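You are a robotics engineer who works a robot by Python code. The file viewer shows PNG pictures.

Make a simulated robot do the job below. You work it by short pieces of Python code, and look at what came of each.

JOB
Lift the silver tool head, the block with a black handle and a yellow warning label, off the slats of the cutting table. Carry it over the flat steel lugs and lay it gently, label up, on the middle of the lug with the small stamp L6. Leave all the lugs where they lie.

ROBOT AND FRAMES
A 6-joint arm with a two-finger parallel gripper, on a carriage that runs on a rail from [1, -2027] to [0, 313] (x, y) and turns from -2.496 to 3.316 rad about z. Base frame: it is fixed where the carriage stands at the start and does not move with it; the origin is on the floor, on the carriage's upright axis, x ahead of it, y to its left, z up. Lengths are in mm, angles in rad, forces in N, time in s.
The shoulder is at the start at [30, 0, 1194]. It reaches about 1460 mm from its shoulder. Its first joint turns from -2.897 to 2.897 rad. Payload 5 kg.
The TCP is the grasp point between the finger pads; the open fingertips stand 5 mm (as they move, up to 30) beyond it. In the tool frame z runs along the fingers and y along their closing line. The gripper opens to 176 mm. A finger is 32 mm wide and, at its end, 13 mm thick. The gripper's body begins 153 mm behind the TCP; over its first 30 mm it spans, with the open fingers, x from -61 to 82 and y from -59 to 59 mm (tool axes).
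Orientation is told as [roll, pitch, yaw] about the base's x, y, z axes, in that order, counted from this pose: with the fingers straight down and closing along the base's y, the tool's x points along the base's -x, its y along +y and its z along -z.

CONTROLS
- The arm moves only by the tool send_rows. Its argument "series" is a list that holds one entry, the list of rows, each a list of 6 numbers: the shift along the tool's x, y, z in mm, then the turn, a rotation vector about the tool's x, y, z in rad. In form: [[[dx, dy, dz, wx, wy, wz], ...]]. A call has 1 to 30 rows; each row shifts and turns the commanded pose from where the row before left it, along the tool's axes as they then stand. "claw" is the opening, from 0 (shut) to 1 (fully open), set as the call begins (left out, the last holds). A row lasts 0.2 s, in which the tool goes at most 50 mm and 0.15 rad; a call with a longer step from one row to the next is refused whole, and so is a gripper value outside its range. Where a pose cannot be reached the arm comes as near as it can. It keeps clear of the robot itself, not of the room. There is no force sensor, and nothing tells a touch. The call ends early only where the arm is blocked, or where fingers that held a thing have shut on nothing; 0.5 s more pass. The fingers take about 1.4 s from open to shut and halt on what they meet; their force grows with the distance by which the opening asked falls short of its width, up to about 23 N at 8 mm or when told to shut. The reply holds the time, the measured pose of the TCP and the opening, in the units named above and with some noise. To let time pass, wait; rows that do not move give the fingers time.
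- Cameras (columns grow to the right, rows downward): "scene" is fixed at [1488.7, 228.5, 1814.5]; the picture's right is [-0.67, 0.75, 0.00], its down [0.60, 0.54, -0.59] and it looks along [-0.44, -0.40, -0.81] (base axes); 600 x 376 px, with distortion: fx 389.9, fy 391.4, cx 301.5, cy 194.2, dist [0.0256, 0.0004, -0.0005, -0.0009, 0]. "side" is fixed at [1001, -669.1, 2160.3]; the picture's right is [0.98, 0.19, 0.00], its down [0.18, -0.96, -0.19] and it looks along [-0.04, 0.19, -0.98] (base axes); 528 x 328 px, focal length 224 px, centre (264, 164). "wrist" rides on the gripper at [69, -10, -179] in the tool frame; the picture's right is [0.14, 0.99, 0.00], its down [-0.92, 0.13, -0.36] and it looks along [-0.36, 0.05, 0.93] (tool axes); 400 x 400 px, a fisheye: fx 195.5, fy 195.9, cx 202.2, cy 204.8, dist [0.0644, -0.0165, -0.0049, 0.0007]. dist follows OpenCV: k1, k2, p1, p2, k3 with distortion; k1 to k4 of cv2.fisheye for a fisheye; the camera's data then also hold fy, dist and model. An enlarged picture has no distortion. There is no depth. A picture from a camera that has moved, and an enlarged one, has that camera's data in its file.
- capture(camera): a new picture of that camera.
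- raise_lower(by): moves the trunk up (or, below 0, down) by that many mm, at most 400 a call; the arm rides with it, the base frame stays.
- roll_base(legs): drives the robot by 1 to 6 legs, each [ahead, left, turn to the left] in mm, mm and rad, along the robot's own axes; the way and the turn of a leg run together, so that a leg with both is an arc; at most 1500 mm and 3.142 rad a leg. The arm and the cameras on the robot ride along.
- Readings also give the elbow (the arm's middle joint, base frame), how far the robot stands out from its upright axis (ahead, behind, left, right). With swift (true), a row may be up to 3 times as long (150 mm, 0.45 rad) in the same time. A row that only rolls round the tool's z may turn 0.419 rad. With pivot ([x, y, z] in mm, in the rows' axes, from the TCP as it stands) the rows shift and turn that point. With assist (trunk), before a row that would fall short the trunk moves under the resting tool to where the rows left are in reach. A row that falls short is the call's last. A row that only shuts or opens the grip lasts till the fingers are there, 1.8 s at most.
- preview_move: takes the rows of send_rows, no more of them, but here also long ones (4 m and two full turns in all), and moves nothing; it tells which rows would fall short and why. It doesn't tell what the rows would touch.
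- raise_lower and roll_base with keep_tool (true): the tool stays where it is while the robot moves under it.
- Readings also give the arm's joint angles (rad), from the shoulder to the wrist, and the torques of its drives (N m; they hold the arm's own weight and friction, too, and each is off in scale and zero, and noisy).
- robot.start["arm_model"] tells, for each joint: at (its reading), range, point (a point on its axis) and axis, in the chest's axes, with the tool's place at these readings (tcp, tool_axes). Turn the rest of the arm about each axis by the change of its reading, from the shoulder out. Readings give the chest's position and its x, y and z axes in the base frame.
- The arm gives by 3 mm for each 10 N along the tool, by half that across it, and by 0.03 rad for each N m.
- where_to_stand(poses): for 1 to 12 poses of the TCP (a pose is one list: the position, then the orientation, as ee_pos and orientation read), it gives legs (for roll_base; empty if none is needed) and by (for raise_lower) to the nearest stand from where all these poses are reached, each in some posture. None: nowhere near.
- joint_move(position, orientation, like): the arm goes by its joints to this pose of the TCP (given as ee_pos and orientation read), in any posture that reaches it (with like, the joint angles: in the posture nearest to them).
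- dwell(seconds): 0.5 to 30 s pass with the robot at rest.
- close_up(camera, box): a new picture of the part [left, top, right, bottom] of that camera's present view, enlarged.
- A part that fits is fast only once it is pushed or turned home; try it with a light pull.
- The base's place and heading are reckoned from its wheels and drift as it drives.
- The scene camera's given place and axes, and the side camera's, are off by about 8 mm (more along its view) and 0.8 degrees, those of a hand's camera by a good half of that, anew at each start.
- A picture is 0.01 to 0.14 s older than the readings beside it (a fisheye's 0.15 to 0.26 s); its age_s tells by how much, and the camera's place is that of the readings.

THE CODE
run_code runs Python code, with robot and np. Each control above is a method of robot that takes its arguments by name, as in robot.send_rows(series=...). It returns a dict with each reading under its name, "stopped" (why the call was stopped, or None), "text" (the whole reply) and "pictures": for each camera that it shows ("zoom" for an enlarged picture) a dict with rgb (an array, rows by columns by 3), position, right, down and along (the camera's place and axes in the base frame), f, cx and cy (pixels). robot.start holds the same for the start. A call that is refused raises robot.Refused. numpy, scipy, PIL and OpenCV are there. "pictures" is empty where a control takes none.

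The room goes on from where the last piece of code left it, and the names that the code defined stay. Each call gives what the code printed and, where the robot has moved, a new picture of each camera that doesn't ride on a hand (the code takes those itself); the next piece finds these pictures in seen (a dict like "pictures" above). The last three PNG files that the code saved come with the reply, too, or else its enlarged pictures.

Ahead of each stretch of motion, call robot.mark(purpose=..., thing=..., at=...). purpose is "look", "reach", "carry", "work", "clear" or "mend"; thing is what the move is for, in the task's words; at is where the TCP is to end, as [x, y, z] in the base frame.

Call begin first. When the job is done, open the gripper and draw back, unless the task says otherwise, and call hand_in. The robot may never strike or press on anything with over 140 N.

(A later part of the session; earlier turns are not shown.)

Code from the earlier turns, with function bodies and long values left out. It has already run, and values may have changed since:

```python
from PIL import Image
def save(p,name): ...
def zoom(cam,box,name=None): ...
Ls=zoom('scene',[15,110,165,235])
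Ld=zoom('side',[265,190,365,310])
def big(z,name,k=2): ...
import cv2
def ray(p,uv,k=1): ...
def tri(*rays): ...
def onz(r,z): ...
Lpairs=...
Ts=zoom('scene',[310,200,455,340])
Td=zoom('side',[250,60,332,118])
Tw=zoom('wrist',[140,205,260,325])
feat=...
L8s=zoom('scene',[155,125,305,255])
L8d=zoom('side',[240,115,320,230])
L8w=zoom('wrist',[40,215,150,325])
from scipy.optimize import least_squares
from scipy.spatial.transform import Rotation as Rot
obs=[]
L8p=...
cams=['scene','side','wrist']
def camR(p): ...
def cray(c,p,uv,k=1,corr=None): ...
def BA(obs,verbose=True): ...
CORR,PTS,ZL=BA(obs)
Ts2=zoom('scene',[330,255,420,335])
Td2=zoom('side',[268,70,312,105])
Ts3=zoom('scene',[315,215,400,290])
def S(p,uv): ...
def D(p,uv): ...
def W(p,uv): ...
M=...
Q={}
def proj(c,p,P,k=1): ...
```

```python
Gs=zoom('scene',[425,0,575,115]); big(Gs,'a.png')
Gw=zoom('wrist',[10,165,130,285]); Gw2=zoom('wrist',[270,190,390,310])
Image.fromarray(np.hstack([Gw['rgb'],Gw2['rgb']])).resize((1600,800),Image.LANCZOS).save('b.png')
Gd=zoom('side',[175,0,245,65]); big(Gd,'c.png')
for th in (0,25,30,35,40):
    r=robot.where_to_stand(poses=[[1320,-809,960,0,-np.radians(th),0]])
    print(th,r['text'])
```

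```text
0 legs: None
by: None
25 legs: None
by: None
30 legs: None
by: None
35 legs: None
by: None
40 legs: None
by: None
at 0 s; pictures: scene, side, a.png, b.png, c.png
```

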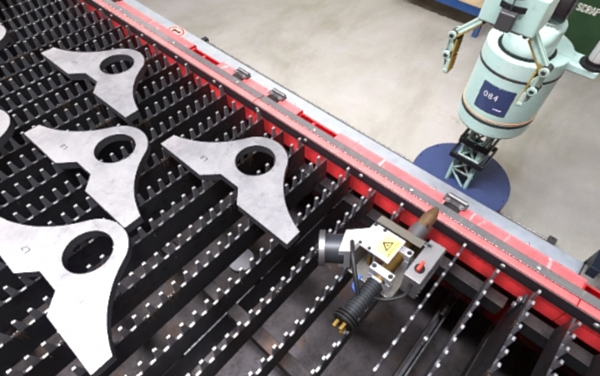

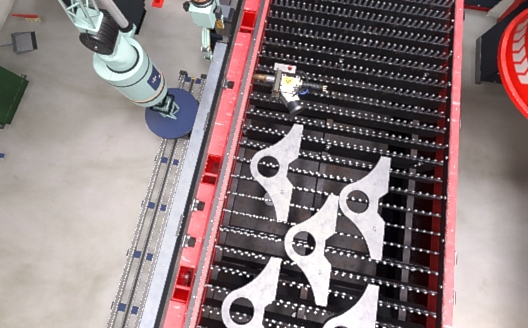

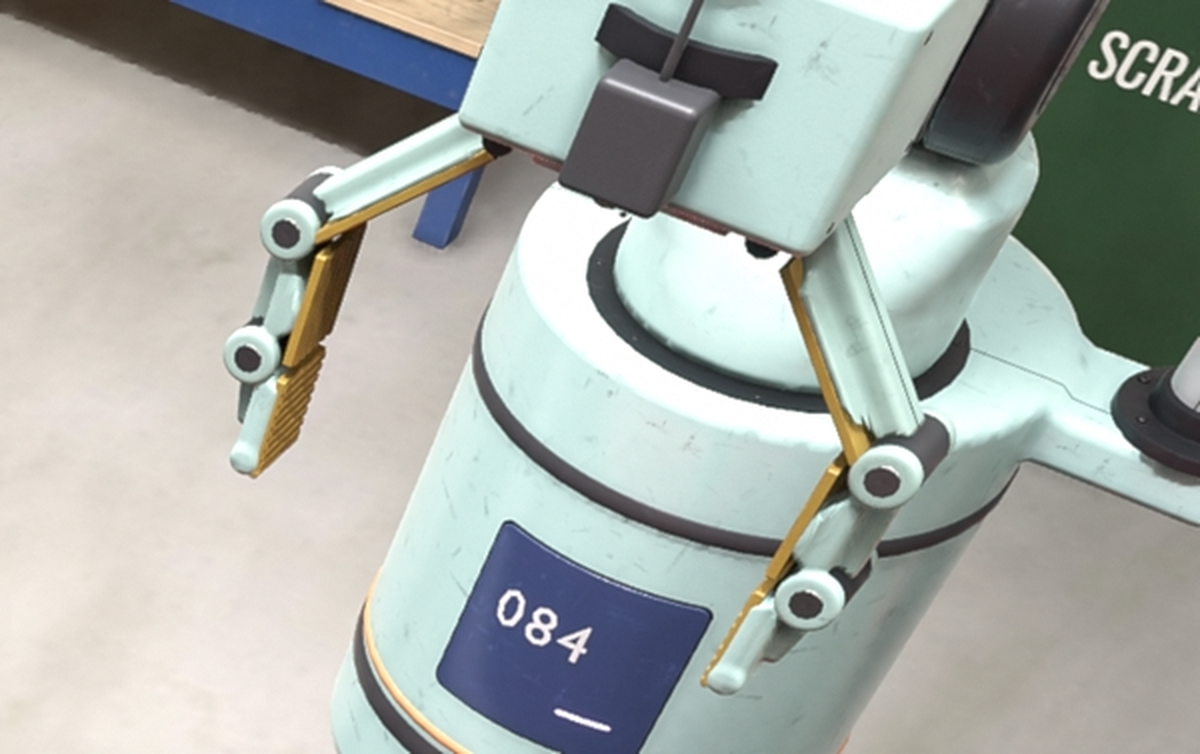

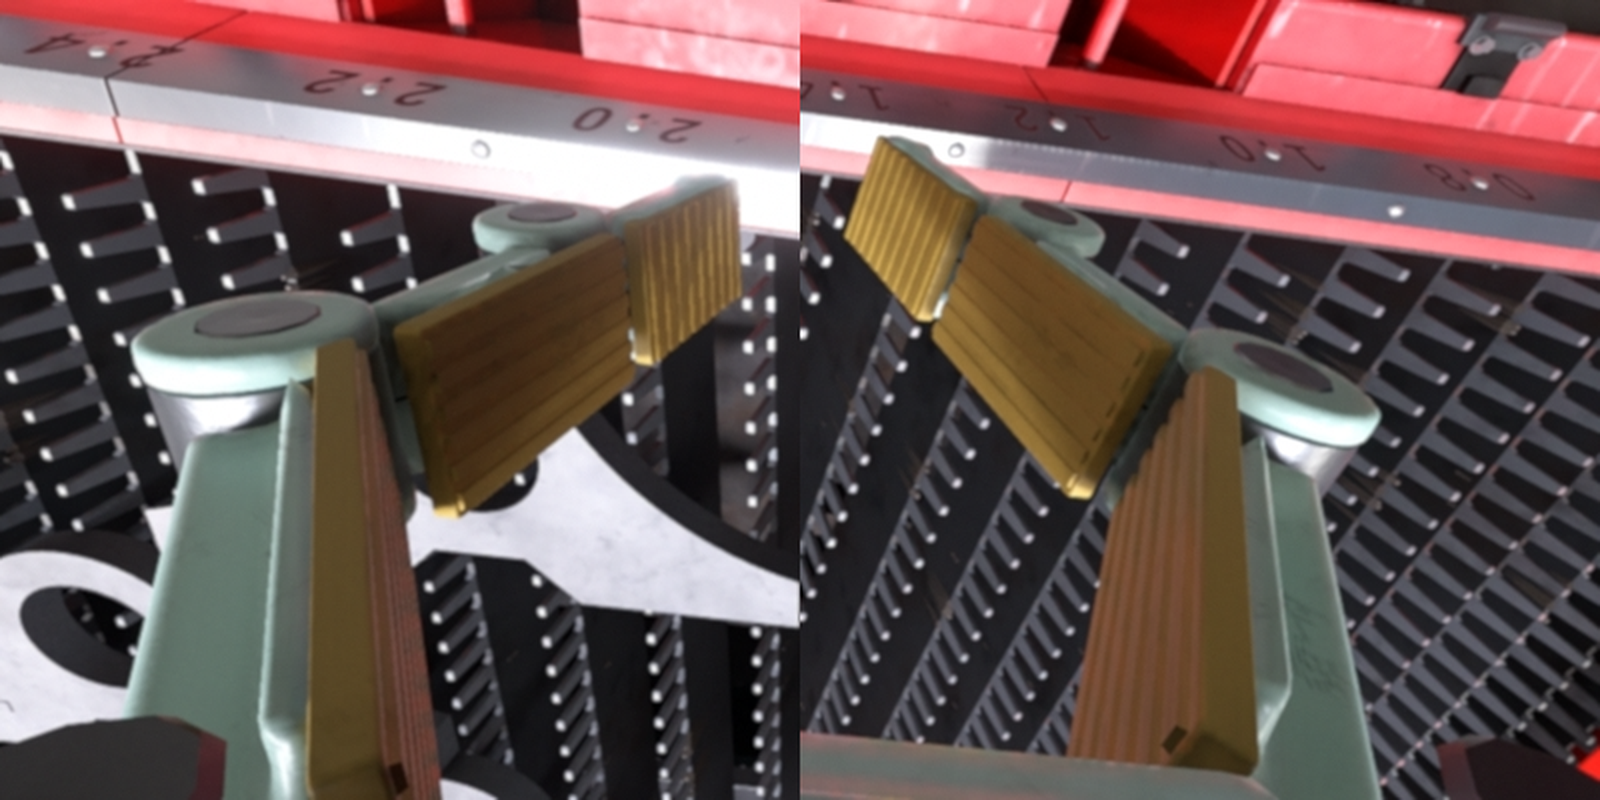

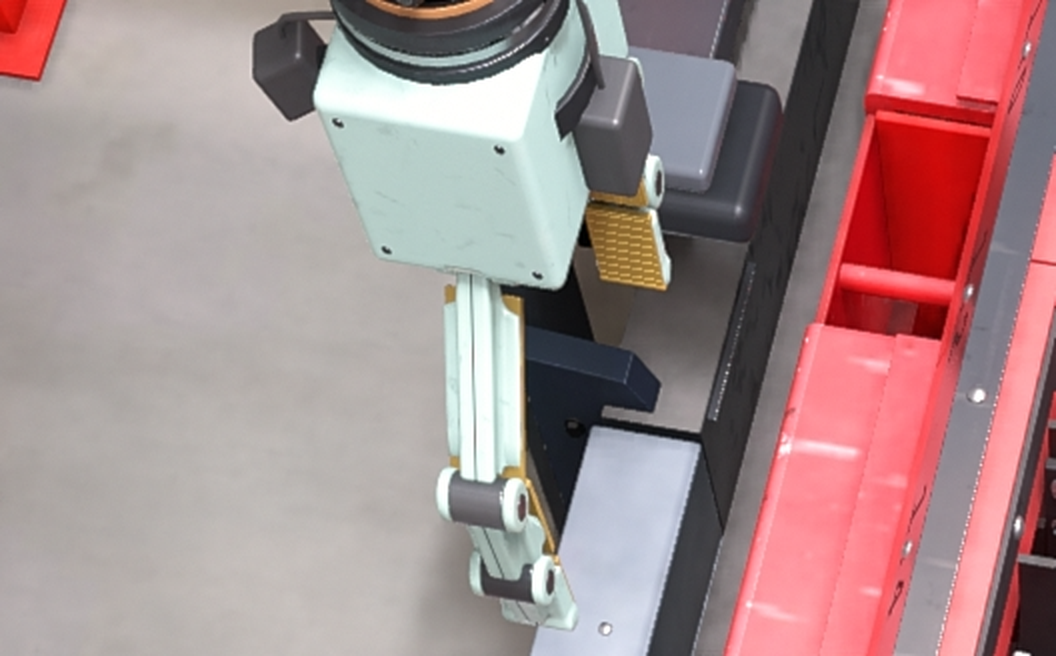

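```python
for y in (0,-809):
  for x,th in ((1000,0),(1100,0),(1250,30),(1280,40),(1320,45),(1320,50),(1320,60),(1320,-40)):
    r=robot.where_to_stand(poses=[[x,y,960,0,-np.radians(th),0]])
    print(x,y,th,r['text'].replace('\n',' '))
R0=np.diag([-1.,1,-1])
def Rof(o): return Rot.from_euler('xyz',o).as_matrix()@R0
def ori(R): return Rot.from_matrix(R@R0.T).as_euler('xyz')
def row(p0,Ra,p1,Rb): return list(Ra.T@(np.array(p1)-p0))+list(Rot.from_matrix(Ra.T@Rb).as_rotvec())
p0=np.array(robot.start['ee_pos']);Rs=Rof(robot.start['orientation'])
for th in (30,35,40,45):
    print(th,robot.preview_move(series=[[row(p0,Rs,[1320,0,960],Rof([0,-np.radians(th),0]))]])['text'])
for n,r in {'tip- x+':(S(Gs,(258,476)),W(Gw,(741,296))),'tip+ x+':(S(Gs,(701,684)),W(Gw2,(45,237)),D(Gd,(667,290))),'tip+ x-':(W(Gw2,(80,138)),D(Gd,(603,283))),
 'dist- x+':(S(Gs,(289,378)),W(Gw,(652,364))),'mid- top':(S(Gs,(331,253)),W(Gw,(463,514))),'mid- bot':(S(Gs,(294,366)),W(Gw,(634,382))),'mid+ top':(S(Gs,(830,467)),W(Gw2,(262,492)))}.items():
    P,e=tri(*r);print(n,Rs.T@(P-p0),np.array(e))
```

```text
1000 0 0 legs: [] by: 0.0
1100 0 0 legs: None by: None
1250 0 30 legs: [] by: 0.0
1280 0 40 legs: [] by: 0.0
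1320 0 45 legs: [] by: 0.0
1320 0 50 legs: [] by: 0.0
1320 0 60 legs: [] by: 0.0
1320 0 -40 legs: None by: None
1000 -809 0 legs: [[0.2, -599.6, 0.0]] by: 0.0
1100 -809 0 legs: None by: None
1250 -809 30 legs: [[0.3, -674.6, 0.0]] by: 0.0
1280 -809 40 legs: [[0.2, -599.6, 0.0]] by: 0.0
1320 -809 45 legs: [[0.3, -674.6, 0.0]] by: 0.0
1320 -809 50 legs: [[0.2, -599.6, 0.0]] by: 0.0
1320 -809 60 legs: [[0.2, -599.6, 0.0]] by: 0.0
1320 -809 -40 legs: None by: None
30 would fall short: row 1 (row 1: the arm is stretched; short by 4.0 mm and 0.0 rad; another posture of the arm reaches the last pose; with assist the robot looks for a place from which the rows are in reach)
35 every row is in reach
40 every row is in reach
45 every row is in reach
tip- x+ [-16.4 -86.8   1.5] [1.5 1.5]
tip+ x+ [-17.9  90.1   2.7] [0.5 0.9 0.5]
tip+ x- [13.9 89.7  3.3] [0.3 0.3]
dist- x+ [-15.1 -88.1 -39.8] [1.1 1.1]
mid- top [-13.9 -88.9 -89.3] [0.9 0.9]
mid- bot [-16.  -88.  -45.8] [1.6 1.6]
mid+ top [-17.2  91.6 -88. ] [1. 1.]
at 0 s; pictures: scene, side
```

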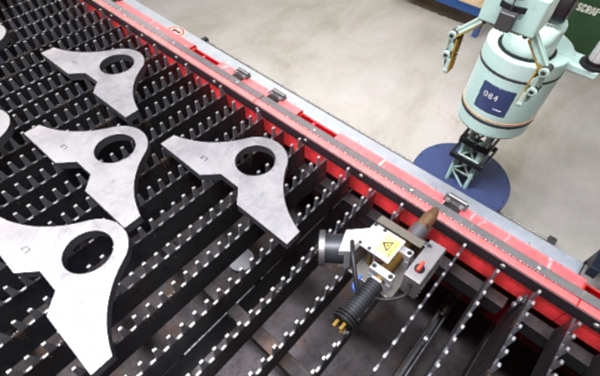

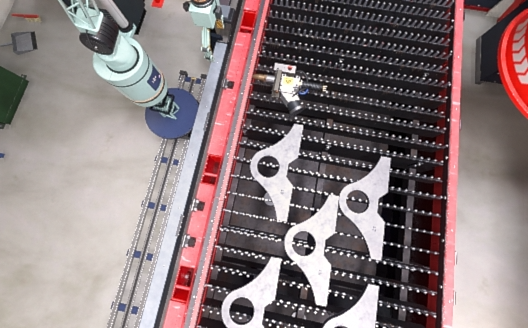

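```python
def ortho(c,p,xr,yr,z,s=1.):
    xs=np.arange(xr[0],xr[1],1/s);ys=np.arange(yr[1],yr[0],-1/s)
    X,Y=np.meshgrid(xs,ys);uv=proj(c,p,np.c_[X.ravel(),Y.ravel(),np.full(X.size,z)]).astype(np.float32)
    return cv2.remap(p['rgb'],uv[:,0].reshape(X.shape),uv[:,1].reshape(X.shape),cv2.INTER_CUBIC),X,Y
im,X,Y=ortho('side',Ld,(1000,1600),(-1130,-490),ZL)
m=(im.min(2)>140).astype(np.uint8);m=cv2.morphologyEx(m,cv2.MORPH_OPEN,np.ones((13,13),np.uint8))
n,lab=cv2.connectedComponents(m);k=lab[int(-490+939),344];mm=lab==k
print('centroid',X[mm].mean(),Y[mm].mean(),'bbox',X[mm].min(),X[mm].max(),Y[mm].min(),Y[mm].max())
im2,_,_=ortho('scene',Ls,(1000,1600),(-1130,-490),ZL)
m2=(im2.min(2)>170).astype(np.uint8);m2=cv2.morphologyEx(m2,cv2.MORPH_OPEN,np.ones((13,13),np.uint8));n,lab2=cv2.connectedComponents(m2);mm2=lab2==lab2[449,344]
print('centroid',X[mm2].mean(),Y[mm2].mean(),'bbox',X[mm2].min(),X[mm2].max(),Y[mm2].min(),Y[mm2].max())
print('edges on mid line',X[0][np.nonzero(np.diff(mm2[321].astype(int)))[0]])
Image.fromarray(np.hstack([im,im2])).save('a.png')
# object frame
ey=(PTS['B']-PTS['A'])+(PTS['D']-PTS['C'])+(PTS['cb+']-PTS['cb-'])+(Q['top f+']-Q['top f-'])+(Q['top b+']-Q['top b-'])+(Q['shield b+']-Q['shield b-'])
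ex=(PTS['C']-PTS['A'])+(PTS['D']-PTS['B'])+(PTS['cb+']-PTS['cf+'])
ex/=np.linalg.norm(ex);ey-=ex*(ex@ey);ey/=np.linalg.norm(ey);RO=np.c_[ex,ey,np.cross(ex,ey)];PO=PTS['dot'].copy()
print(np.degrees(Rot.from_matrix(RO).as_euler('xyz')))
OB={n:RO.T@(P-PO) for n,P in {**Q,**{k:v for k,v in PTS.items() if k[0]!='L'}}.items()}
for n,v in OB.items(): print(n,v)
Tw2=zoom('wrist',[165,235,245,285]); big(Tw2,'b.png',3)
Td3=zoom('side',[266,85,310,117]); big(Td3,'c.png')
```

```text
centroid 1304.2030728362708 -816.491043543813 bbox 1000.0 1599.0 -1129.0 -490.0
centroid 1296.491606900693 -819.1385030057281 bbox 1000.0 1599.0 -1129.0 -490.0
edges on mid line [1134. 1171. 1303. 1349.]
[ 4.1 -0.1  0.1]
top f- [-39.  -66.1  -2.9]
top f+ [-38.7  28.4  -3.5]
top b+ [41.5 27.9 -1.9]
top b- [ 41.9 -64.8  -2. ]
shield b- [-48.2 -65.6  -3.4]
shield m- [-71.3 -65.4  -5.6]
shield f- [-84.1 -65.8 -22.3]
shield b+ [-48.8  66.2  -4.2]
base f- [ -82.8  -64.9 -101.1]
base b- [ 77.6 -62.1 -91.9]
wedge f [  20.1 -114.8  -16.4]
wedge b [ 83.9 -90.3 -16.5]
clamp b-b [ 64.9  -7.1 -28.7]
clamp b+b [ 64.5  55.1 -29.2]
cable wedge [ 40.5 -80.7 -13. ]
cable handle [139.5  11.8 -40.2]
nozzle [-225.    24.5  -54.5]
pin+ [232.2  30.6 -42.5]
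pin- [232.1  15.8 -42.8]
pinlow [232.9  25.8 -78.3]
box b+ [ 28.8 113.7 -21.6]
box b- [ 29.5  70.3 -21.1]
box f+ [-98.4 112.5 -23.2]
blue end [ 75.3 -20.8 -77.3]
switch [-5.1 91.9 -2.1]
0 [-37.6  91.8 -20.4]
A [-34.1 -58.9   0. ]
B [-34.2 -31.1   0.2]
C [ 35.8 -58.7   0. ]
D [ 36.  -31.1   0.4]
cb+ [ 53.9  47.9 -26.4]
cb- [ 53.6  -0.1 -27.1]
cf+ [-32.3  48.1 -26.2]
dot [0. 0. 0.]
sw [-76.5  76.8 -17.2]
at 0 s; pictures: a.png, b.png, c.png
```

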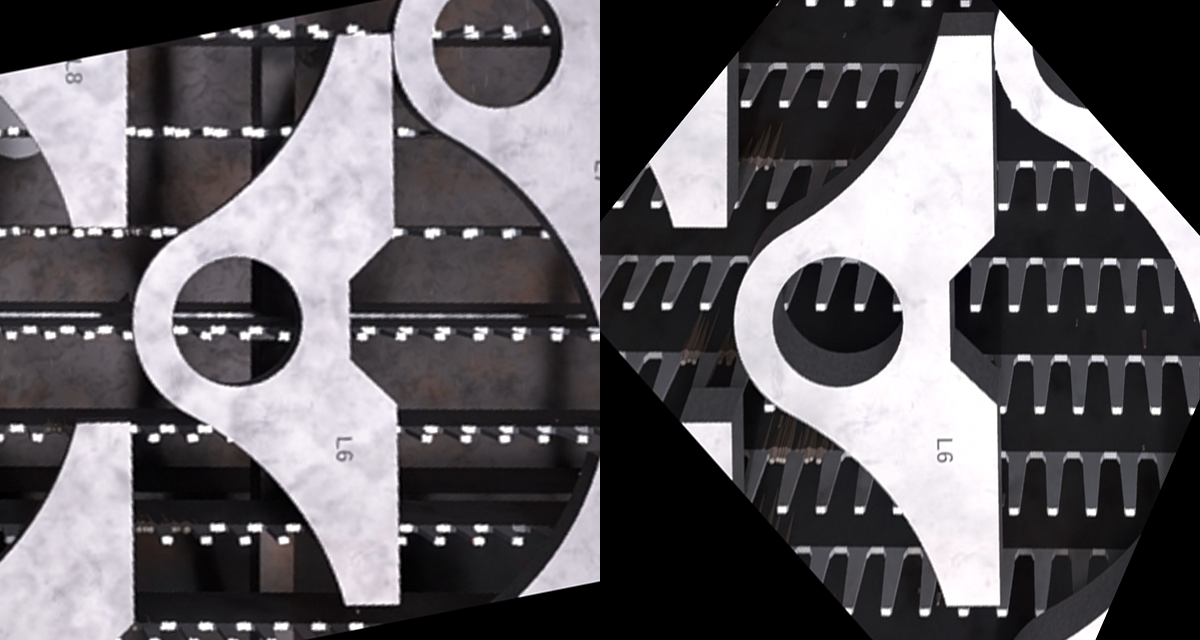

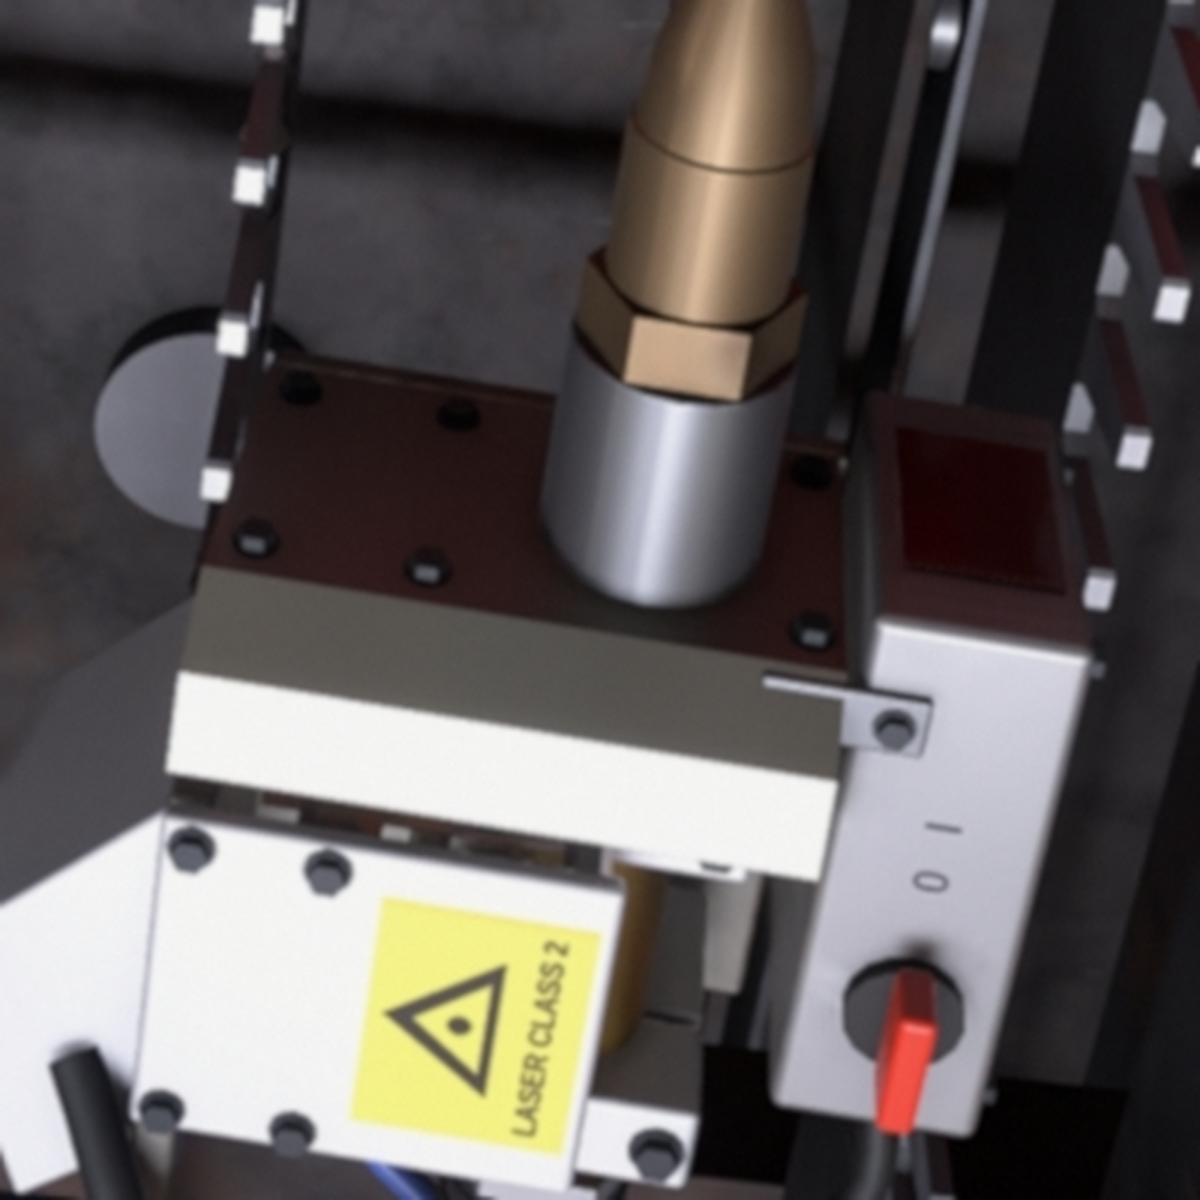

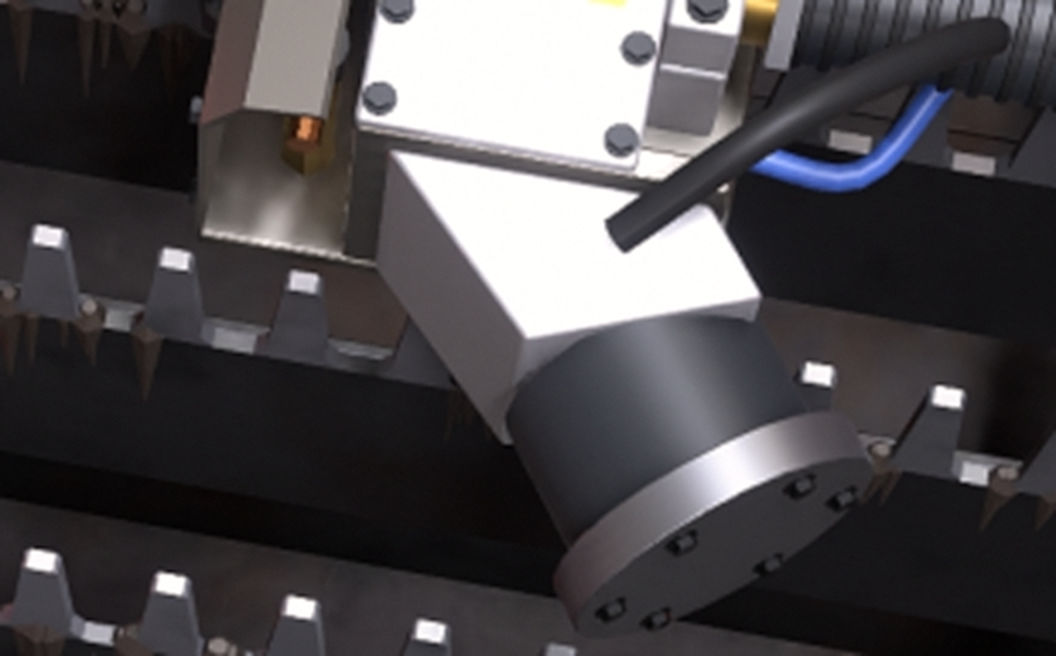

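```python
mm2=lab2==lab2[210,330]
from scipy import ndimage
mm2[425:475,325:365]=True
print('centroid',X[mm2].mean(),Y[mm2].mean(),'bbox',X[mm2].min(),X[mm2].max(),Y[mm2].min(),Y[mm2].max())
# slat teeth and side plate
for n,r in {'tooth1':(D(Td3,(48,236)),cray('wrist',Tw2,(250,184),3)),'tooth2':(D(Td3,(175,259)),cray('wrist',Tw2,(233,338),3)),'tooth3':(D(Td3,(303,281)),cray('wrist',Tw2,(215,483),3)),
  'toothb':(D(Td3,(817,375)),S(Ts3,(387,623))),'toothc':(D(Td3,(947,397)),S(Ts3,(293,727)))}.items(): print(n,tri(*r))
# cable in its vertical plane
a,b=Q['cable wedge'],Q['cable handle'];nrm=np.cross(b-a,RO[:,2])
for uv in [(620,470),(680,428),(740,388),(800,354),(860,328)]:
    o,d=D(Td2,uv);P=o+d*((a-o)@nrm)/(d@nrm);print(RO.T@(P-PO),proj('wrist',Tw,P,2),proj('scene',Ts,P,2))
TH=np.radians(37)
RGo=np.array([[0,np.cos(TH),-np.sin(TH)],[1,0,0],[0,-np.sin(TH),-np.cos(TH)]]).T
PGo=np.array([-21,-27.4,-19.4])
RG=RO@RGo;PG=PO+RO@PGo;print(PG,np.degrees(ori(RG)),np.linalg.det(RG))
def boxes(P,R,op,ext):
    out=[]
    for s in (-1,1):
        for hw,t0,t1,z0,z1 in ((16,0,13,ext-90,ext),(20,4,27,ext-54,ext-32)):
            out.append(np.array([P+R@np.array([x,s*(op/2+t),z]) for x in(-hw,hw) for t in (t0,t1) for z in (z0,z1)]))
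    return out
def draw(c,p,bx,k=2):
    im=cv2.resize(p['rgb'],None,fx=k,fy=k,interpolation=cv2.INTER_CUBIC)
    for B in bx:
        uv=proj(c,p,B,k).round().astype(int)
        for i in range(8):
            for j in (1,2,4):
                if not i&j: cv2.line(im,tuple(map(int,uv[i])),tuple(map(int,uv[i|j])),(0,255,0),1)
    return im
bx=boxes(PG,RG,142,18)
Image.fromarray(draw('scene',Ts,bx)).save('a.png');Image.fromarray(draw('side',Td2,bx)).save('b.png')
def ease(n): 
    t=np.arange(1,n+1)/n; return (1-np.cos(np.pi*t))/2
def bez(pts,s):
    pts=[np.array(p,float) for p in pts]
    while len(pts)>1: pts=[a+(b-a)*s for a,b in zip(pts,pts[1:])]
    return pts[0]
def slerp(Ra,Rb,s): return Ra@Rot.from_rotvec(Rot.from_matrix(Ra.T@Rb).as_rotvec()*s).as_matrix()
def rows_of(p,R,poses):
    out=[]
    for q,Rq in poses: out.append([float(v) for v in row(p,R,q,Rq)]);p,R=q,Rq
    return out
PRE=PG-70*RG[:,2]
poses=[(bez([p0,PRE-140*RG[:,2],PRE],s),slerp(Rs,RG,s)) for s in ease(19)]
rows=rows_of(p0,Rs,poses);A=np.array(rows);print(np.linalg.norm(A[:,:3],axis=1).max(),np.linalg.norm(A[:,3:],axis=1).max())
print(robot.preview_move(series=[rows+[[0,0,70,0,0,0]]])['text'])
```

```text
centroid 1307.6454904981263 -810.9674729311392 bbox 1135.0 1399.0 -1095.0 -526.0
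tooth1 (array([861.3,   9.1, 853.4]), [np.float64(0.12128420470669657), np.float64(0.12128420470675297)])
tooth2 (array([901.2,   9.1, 853.6]), [np.float64(0.1177808132786043), np.float64(0.11778081327877506)])
tooth3 (array([941. ,   8.9, 853.7]), [np.float64(0.15253687481575287), np.float64(0.1525368748158292)])
toothb (array([1100.5,    8.5,  853.1]), [np.float64(0.14935500736204116), np.float64(0.14935500736165147)])
toothc (array([1140.3,    8.4,  854.1]), [np.float64(0.3573594800830727), np.float64(0.3573594800830992)])
[ 53.9 -68.1 -18.5] [[240.7 536.8]] [[438.5 261.2]]
[ 69.9 -53.2 -14. ] [[263.9 570.5]] [[444.1 296.5]]
[ 86.  -38.1 -11.3] [[287.9 601.5]] [[449.8 335.2]]
[102.8 -22.5 -13.8] [[314.1 624.9]] [[455.2 382.6]]
[120.8  -5.7 -23.4] [[343.  638.3]] [[460.4 441.7]]
[969.2  50.1 936.9] [  0.2 -32.9 -90. ] 1.0
41.866434062001865 0.13629322239157604
every row is in reach
at 0 s; pictures: scene, side, a.png, b.png
```

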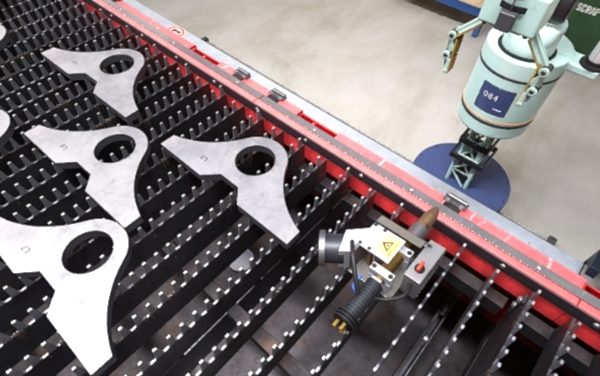

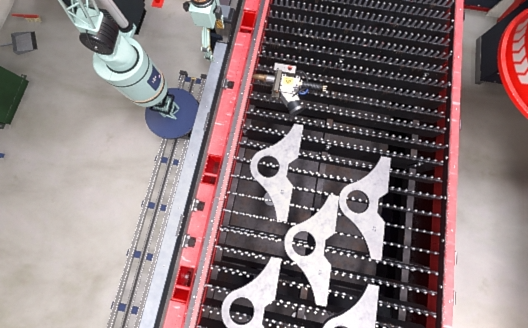

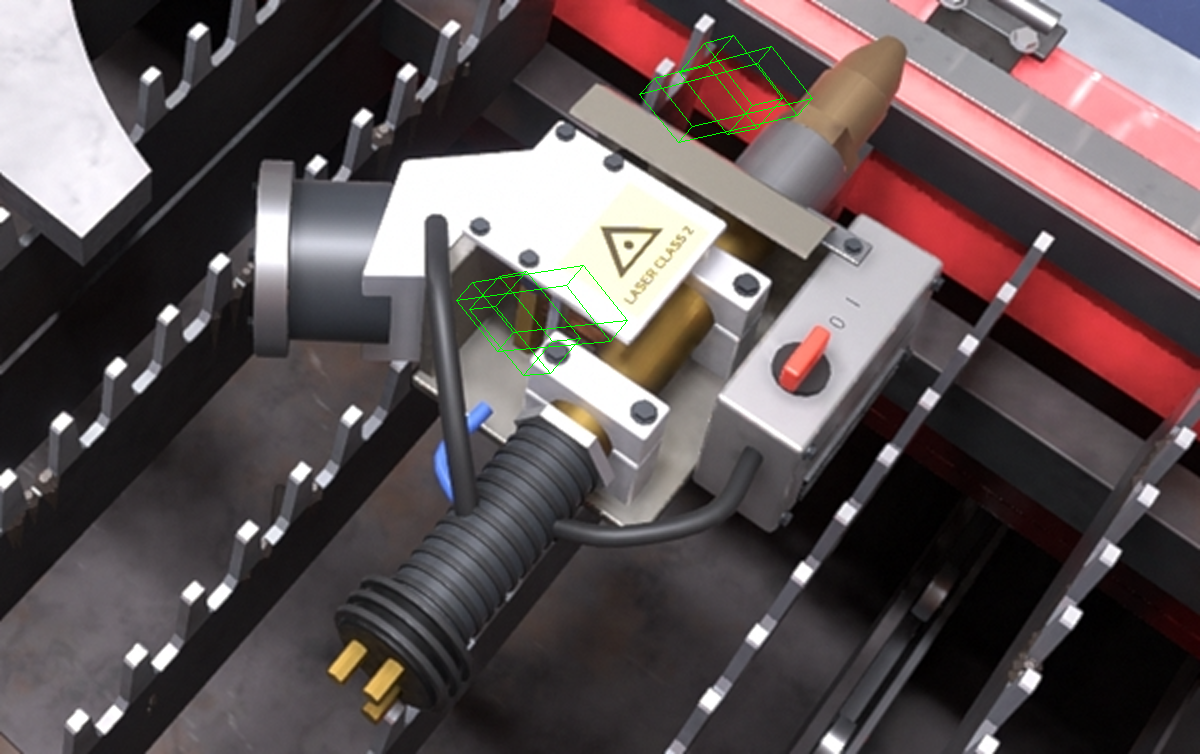

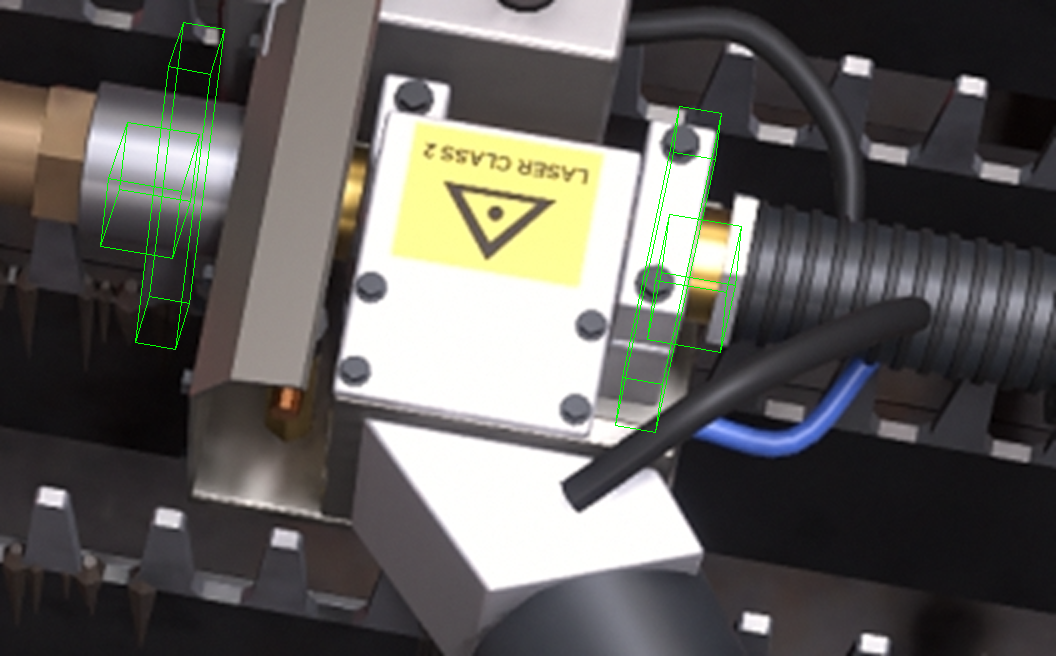

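```python
robot.mark(purpose='reach',thing='silver tool head',at=[float(v) for v in PG])
r=robot.send_rows(series=[rows],claw=142/176);print(r['text']);rPRE=r
CP,CR=PRE.copy(),RG.copy();print(PRE)
w1=robot.capture(camera='wrist')['pictures']['wrist']
W1=zoom('wrist',[50,100,350,400]);big(W1,'a.png',3)
S1=zoom('scene',[330,170,490,300]);D1=zoom('side',[255,45,325,105])
bx=boxes(np.array(r['ee_pos']),Rof(r['orientation']),r['opening'],18)
Image.fromarray(draw('scene',S1,bx)).save('b.png');Image.fromarray(draw('side',D1,bx)).save('c.png')
```

```text
time_s: 4.2
ee_pos: [970.6, 87.8, 995.1]
orientation: [0.001, -0.572, -1.571]
opening: 142.1
joint angles: [-0.276, 0.991, 0.0, 1.201, -0.593, 1.192, 2.142]
joint torques: [-0.99, -79.05, 4.44, -15.06, -1.67, 0.19, -0.23]
elbow: [574.8, 155.5, 1512.7]
joints allow a turn about the tool's z of: [0.873, -5.061]
trunk travel left (down, up): [-161.0, 189.0]
robot x, y, heading: [1.8, 3.6, -0.0]
stands out: [1073.0, 247.0, 543.0, 2257.0]
chest position: [0.1, -0.4, 1193.9]
chest axes: [[1.0, 0.0, 0.0], [0.0, 1.0, 0.0001], [0.0, -0.0001, 1.0]]
[969.   88.1 995.6]
at 4 s; pictures: scene, side, a.png, b.png, c.png
```

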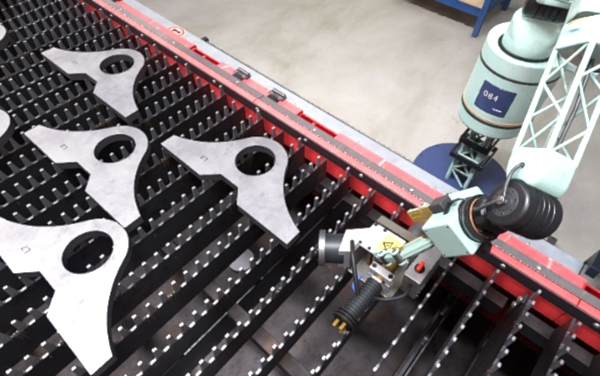

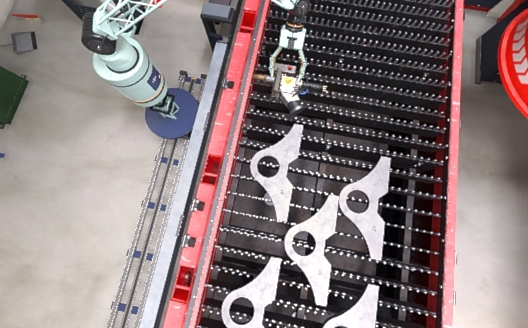

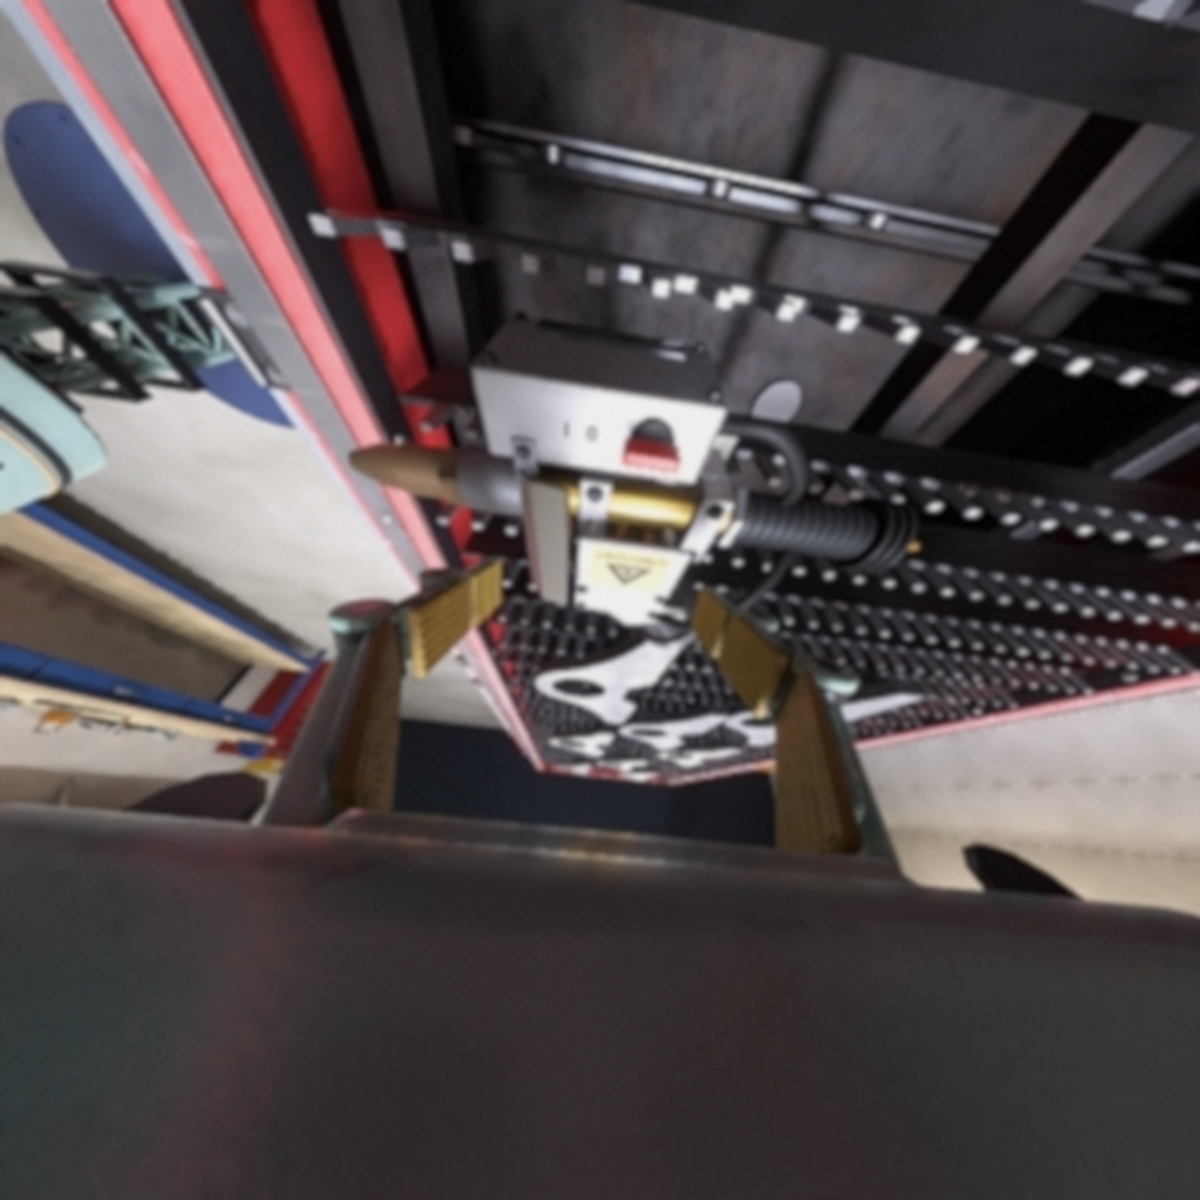

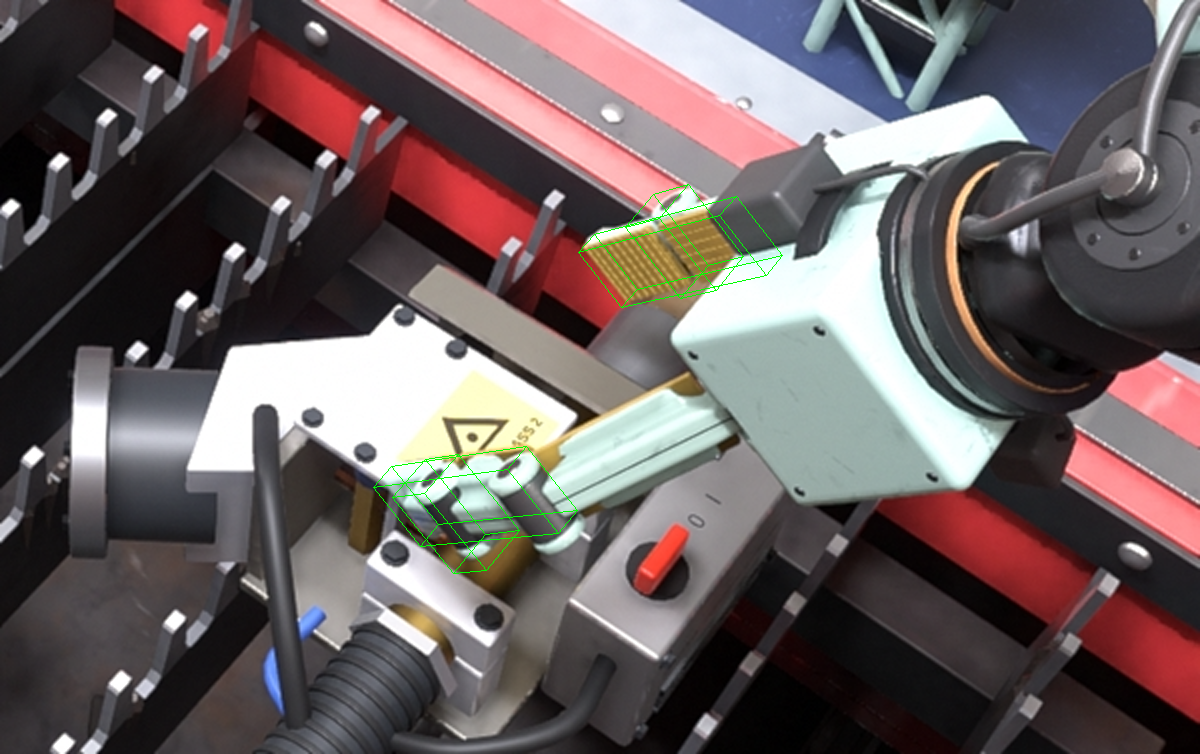

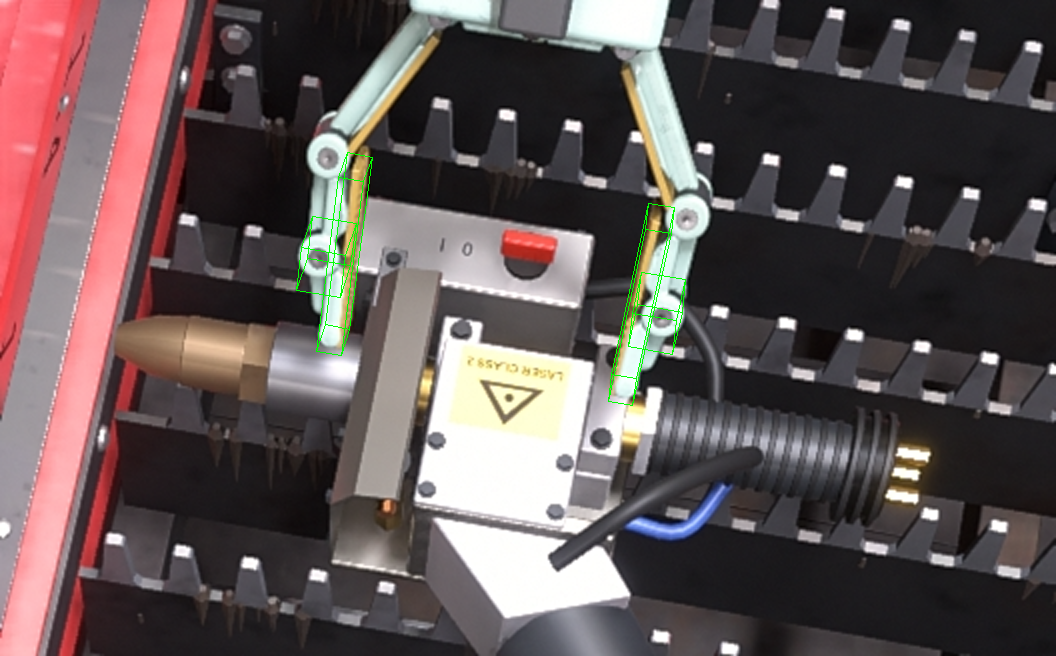

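```python
W2=zoom('wrist',[100,110,320,290])
im=draw('wrist',W2,bx,3)
for n in ['dot','A','B','C','D','cb+','cb-','cf+','sw','0']:
    u=proj('wrist',W2,PTS[n],3)[0];cv2.circle(im,(int(u[0]),int(u[1])),5,(255,0,255),1)
for n in ['top f+','top b+','box b+','box f+','shield b+','clamp b-b','nozzle']:
    u=proj('wrist',W2,Q[n],3)[0];cv2.circle(im,(int(u[0]),int(u[1])),5,(255,0,255),1)
Image.fromarray(im).save('a.png')
```

```text
at 4 s; pictures: a.png
```

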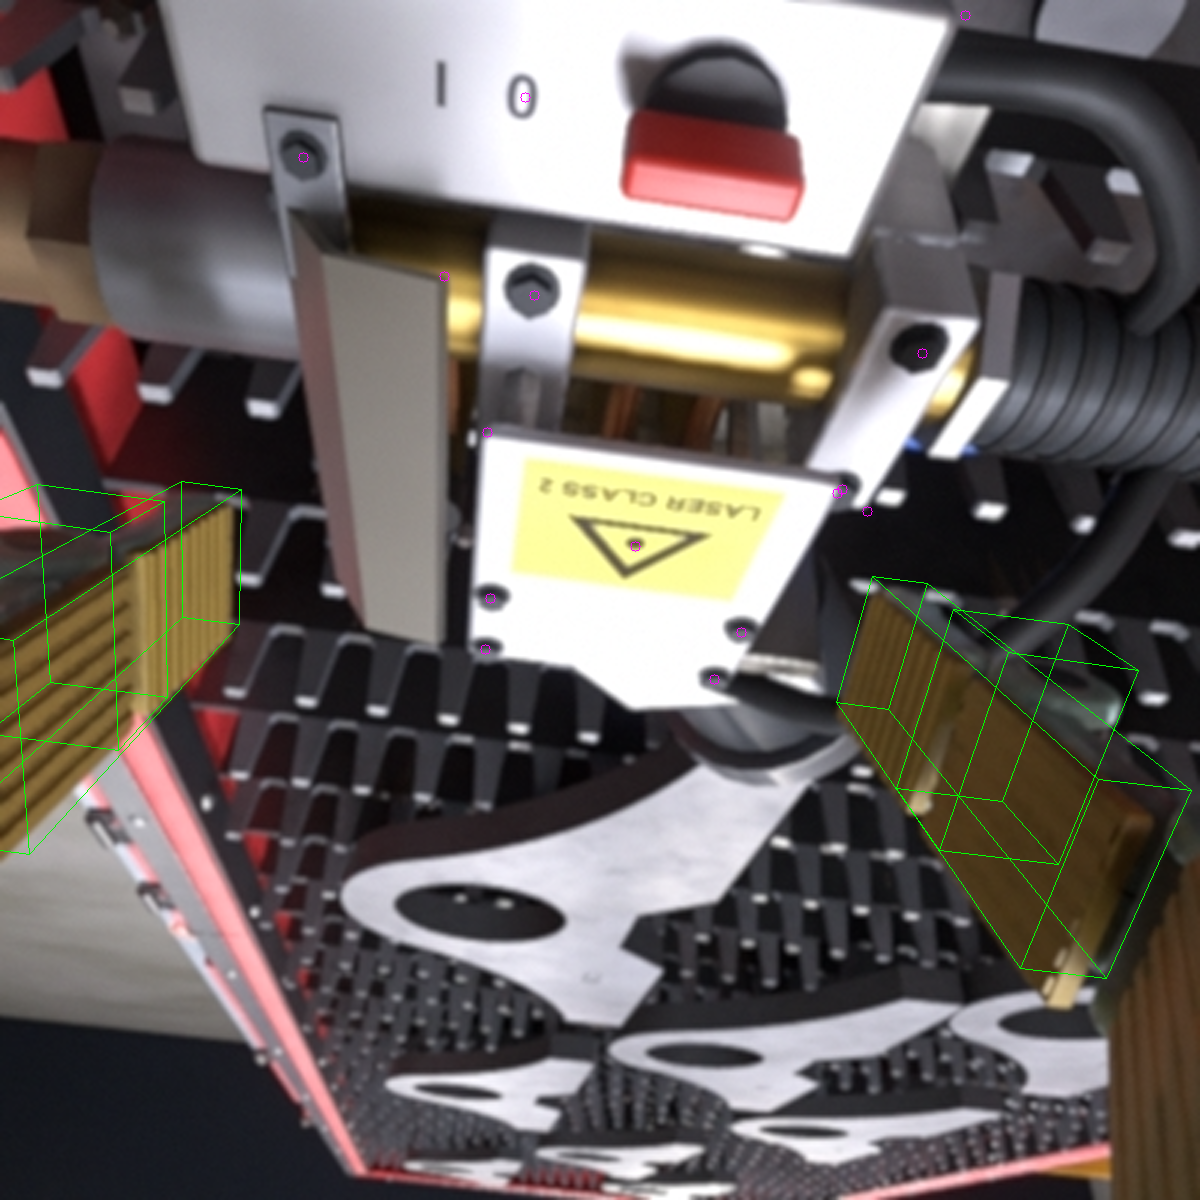

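```python
def go(poses,claw=None,show=True):
    global CP,CR
    rows=rows_of(CP,CR,poses)
    r=robot.send_rows(series=[rows],**({} if claw is None else {'claw':claw}))
    CP,CR=np.array(poses[-1][0]),poses[-1][1]
    if show: print(r['stopped'],'cmd',CP,np.round(ori(CR),3).tolist(),'got',r['ee_pos'],r['orientation'],'open',r['opening'],'\n q',r['joint angles'],'tq',r['joint torques'])
    return r
def line(P,R,n): return [(CP+(P-CP)*s,slerp(CR,R,s)) for s in ease(n)]
np.set_printoptions(precision=3,suppress=True)
PG2=PG+RG@np.array([2,-1,0])
rIN=r=go(line(PG2,RG,7))
if r['stopped'] is None and np.linalg.norm(np.array(r['ee_pos'])-PG2)<3:
    rCL=r=go([(CP,CR)],claw=0)
S2=zoom('scene',[310,200,455,340]);D2=zoom('side',[250,60,332,118]);W3=zoom('wrist',[90,120,320,310])
big(S2,'a.png');big(D2,'b.png');big(W3,'c.png',3)
```

```text
None cmd [968.181  51.74  935.764] [0.003, -0.574, -1.57] got [968.7, 52.5, 934.7] [-0.001, -0.572, -1.569] open 141.5 
 q [-0.243, 1.033, 0.0, 1.251, -0.63, 1.101, 2.175] tq [-1.57, -80.33, 4.42, -14.21, -1.44, 0.12, -0.07]
None cmd [968.181  51.74  935.764] [0.003, -0.574, -1.57] got [968.6, 52.7, 935.2] [-0.003, -0.577, -1.568] open 126.1 
 q [-0.244, 1.035, 0.0, 1.25, -0.632, 1.107, 2.176] tq [-0.62, -77.78, 4.54, -13.55, -1.89, -0.57, 0.28]
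at 7 s; pictures: scene, side, a.png, b.png, c.png
```

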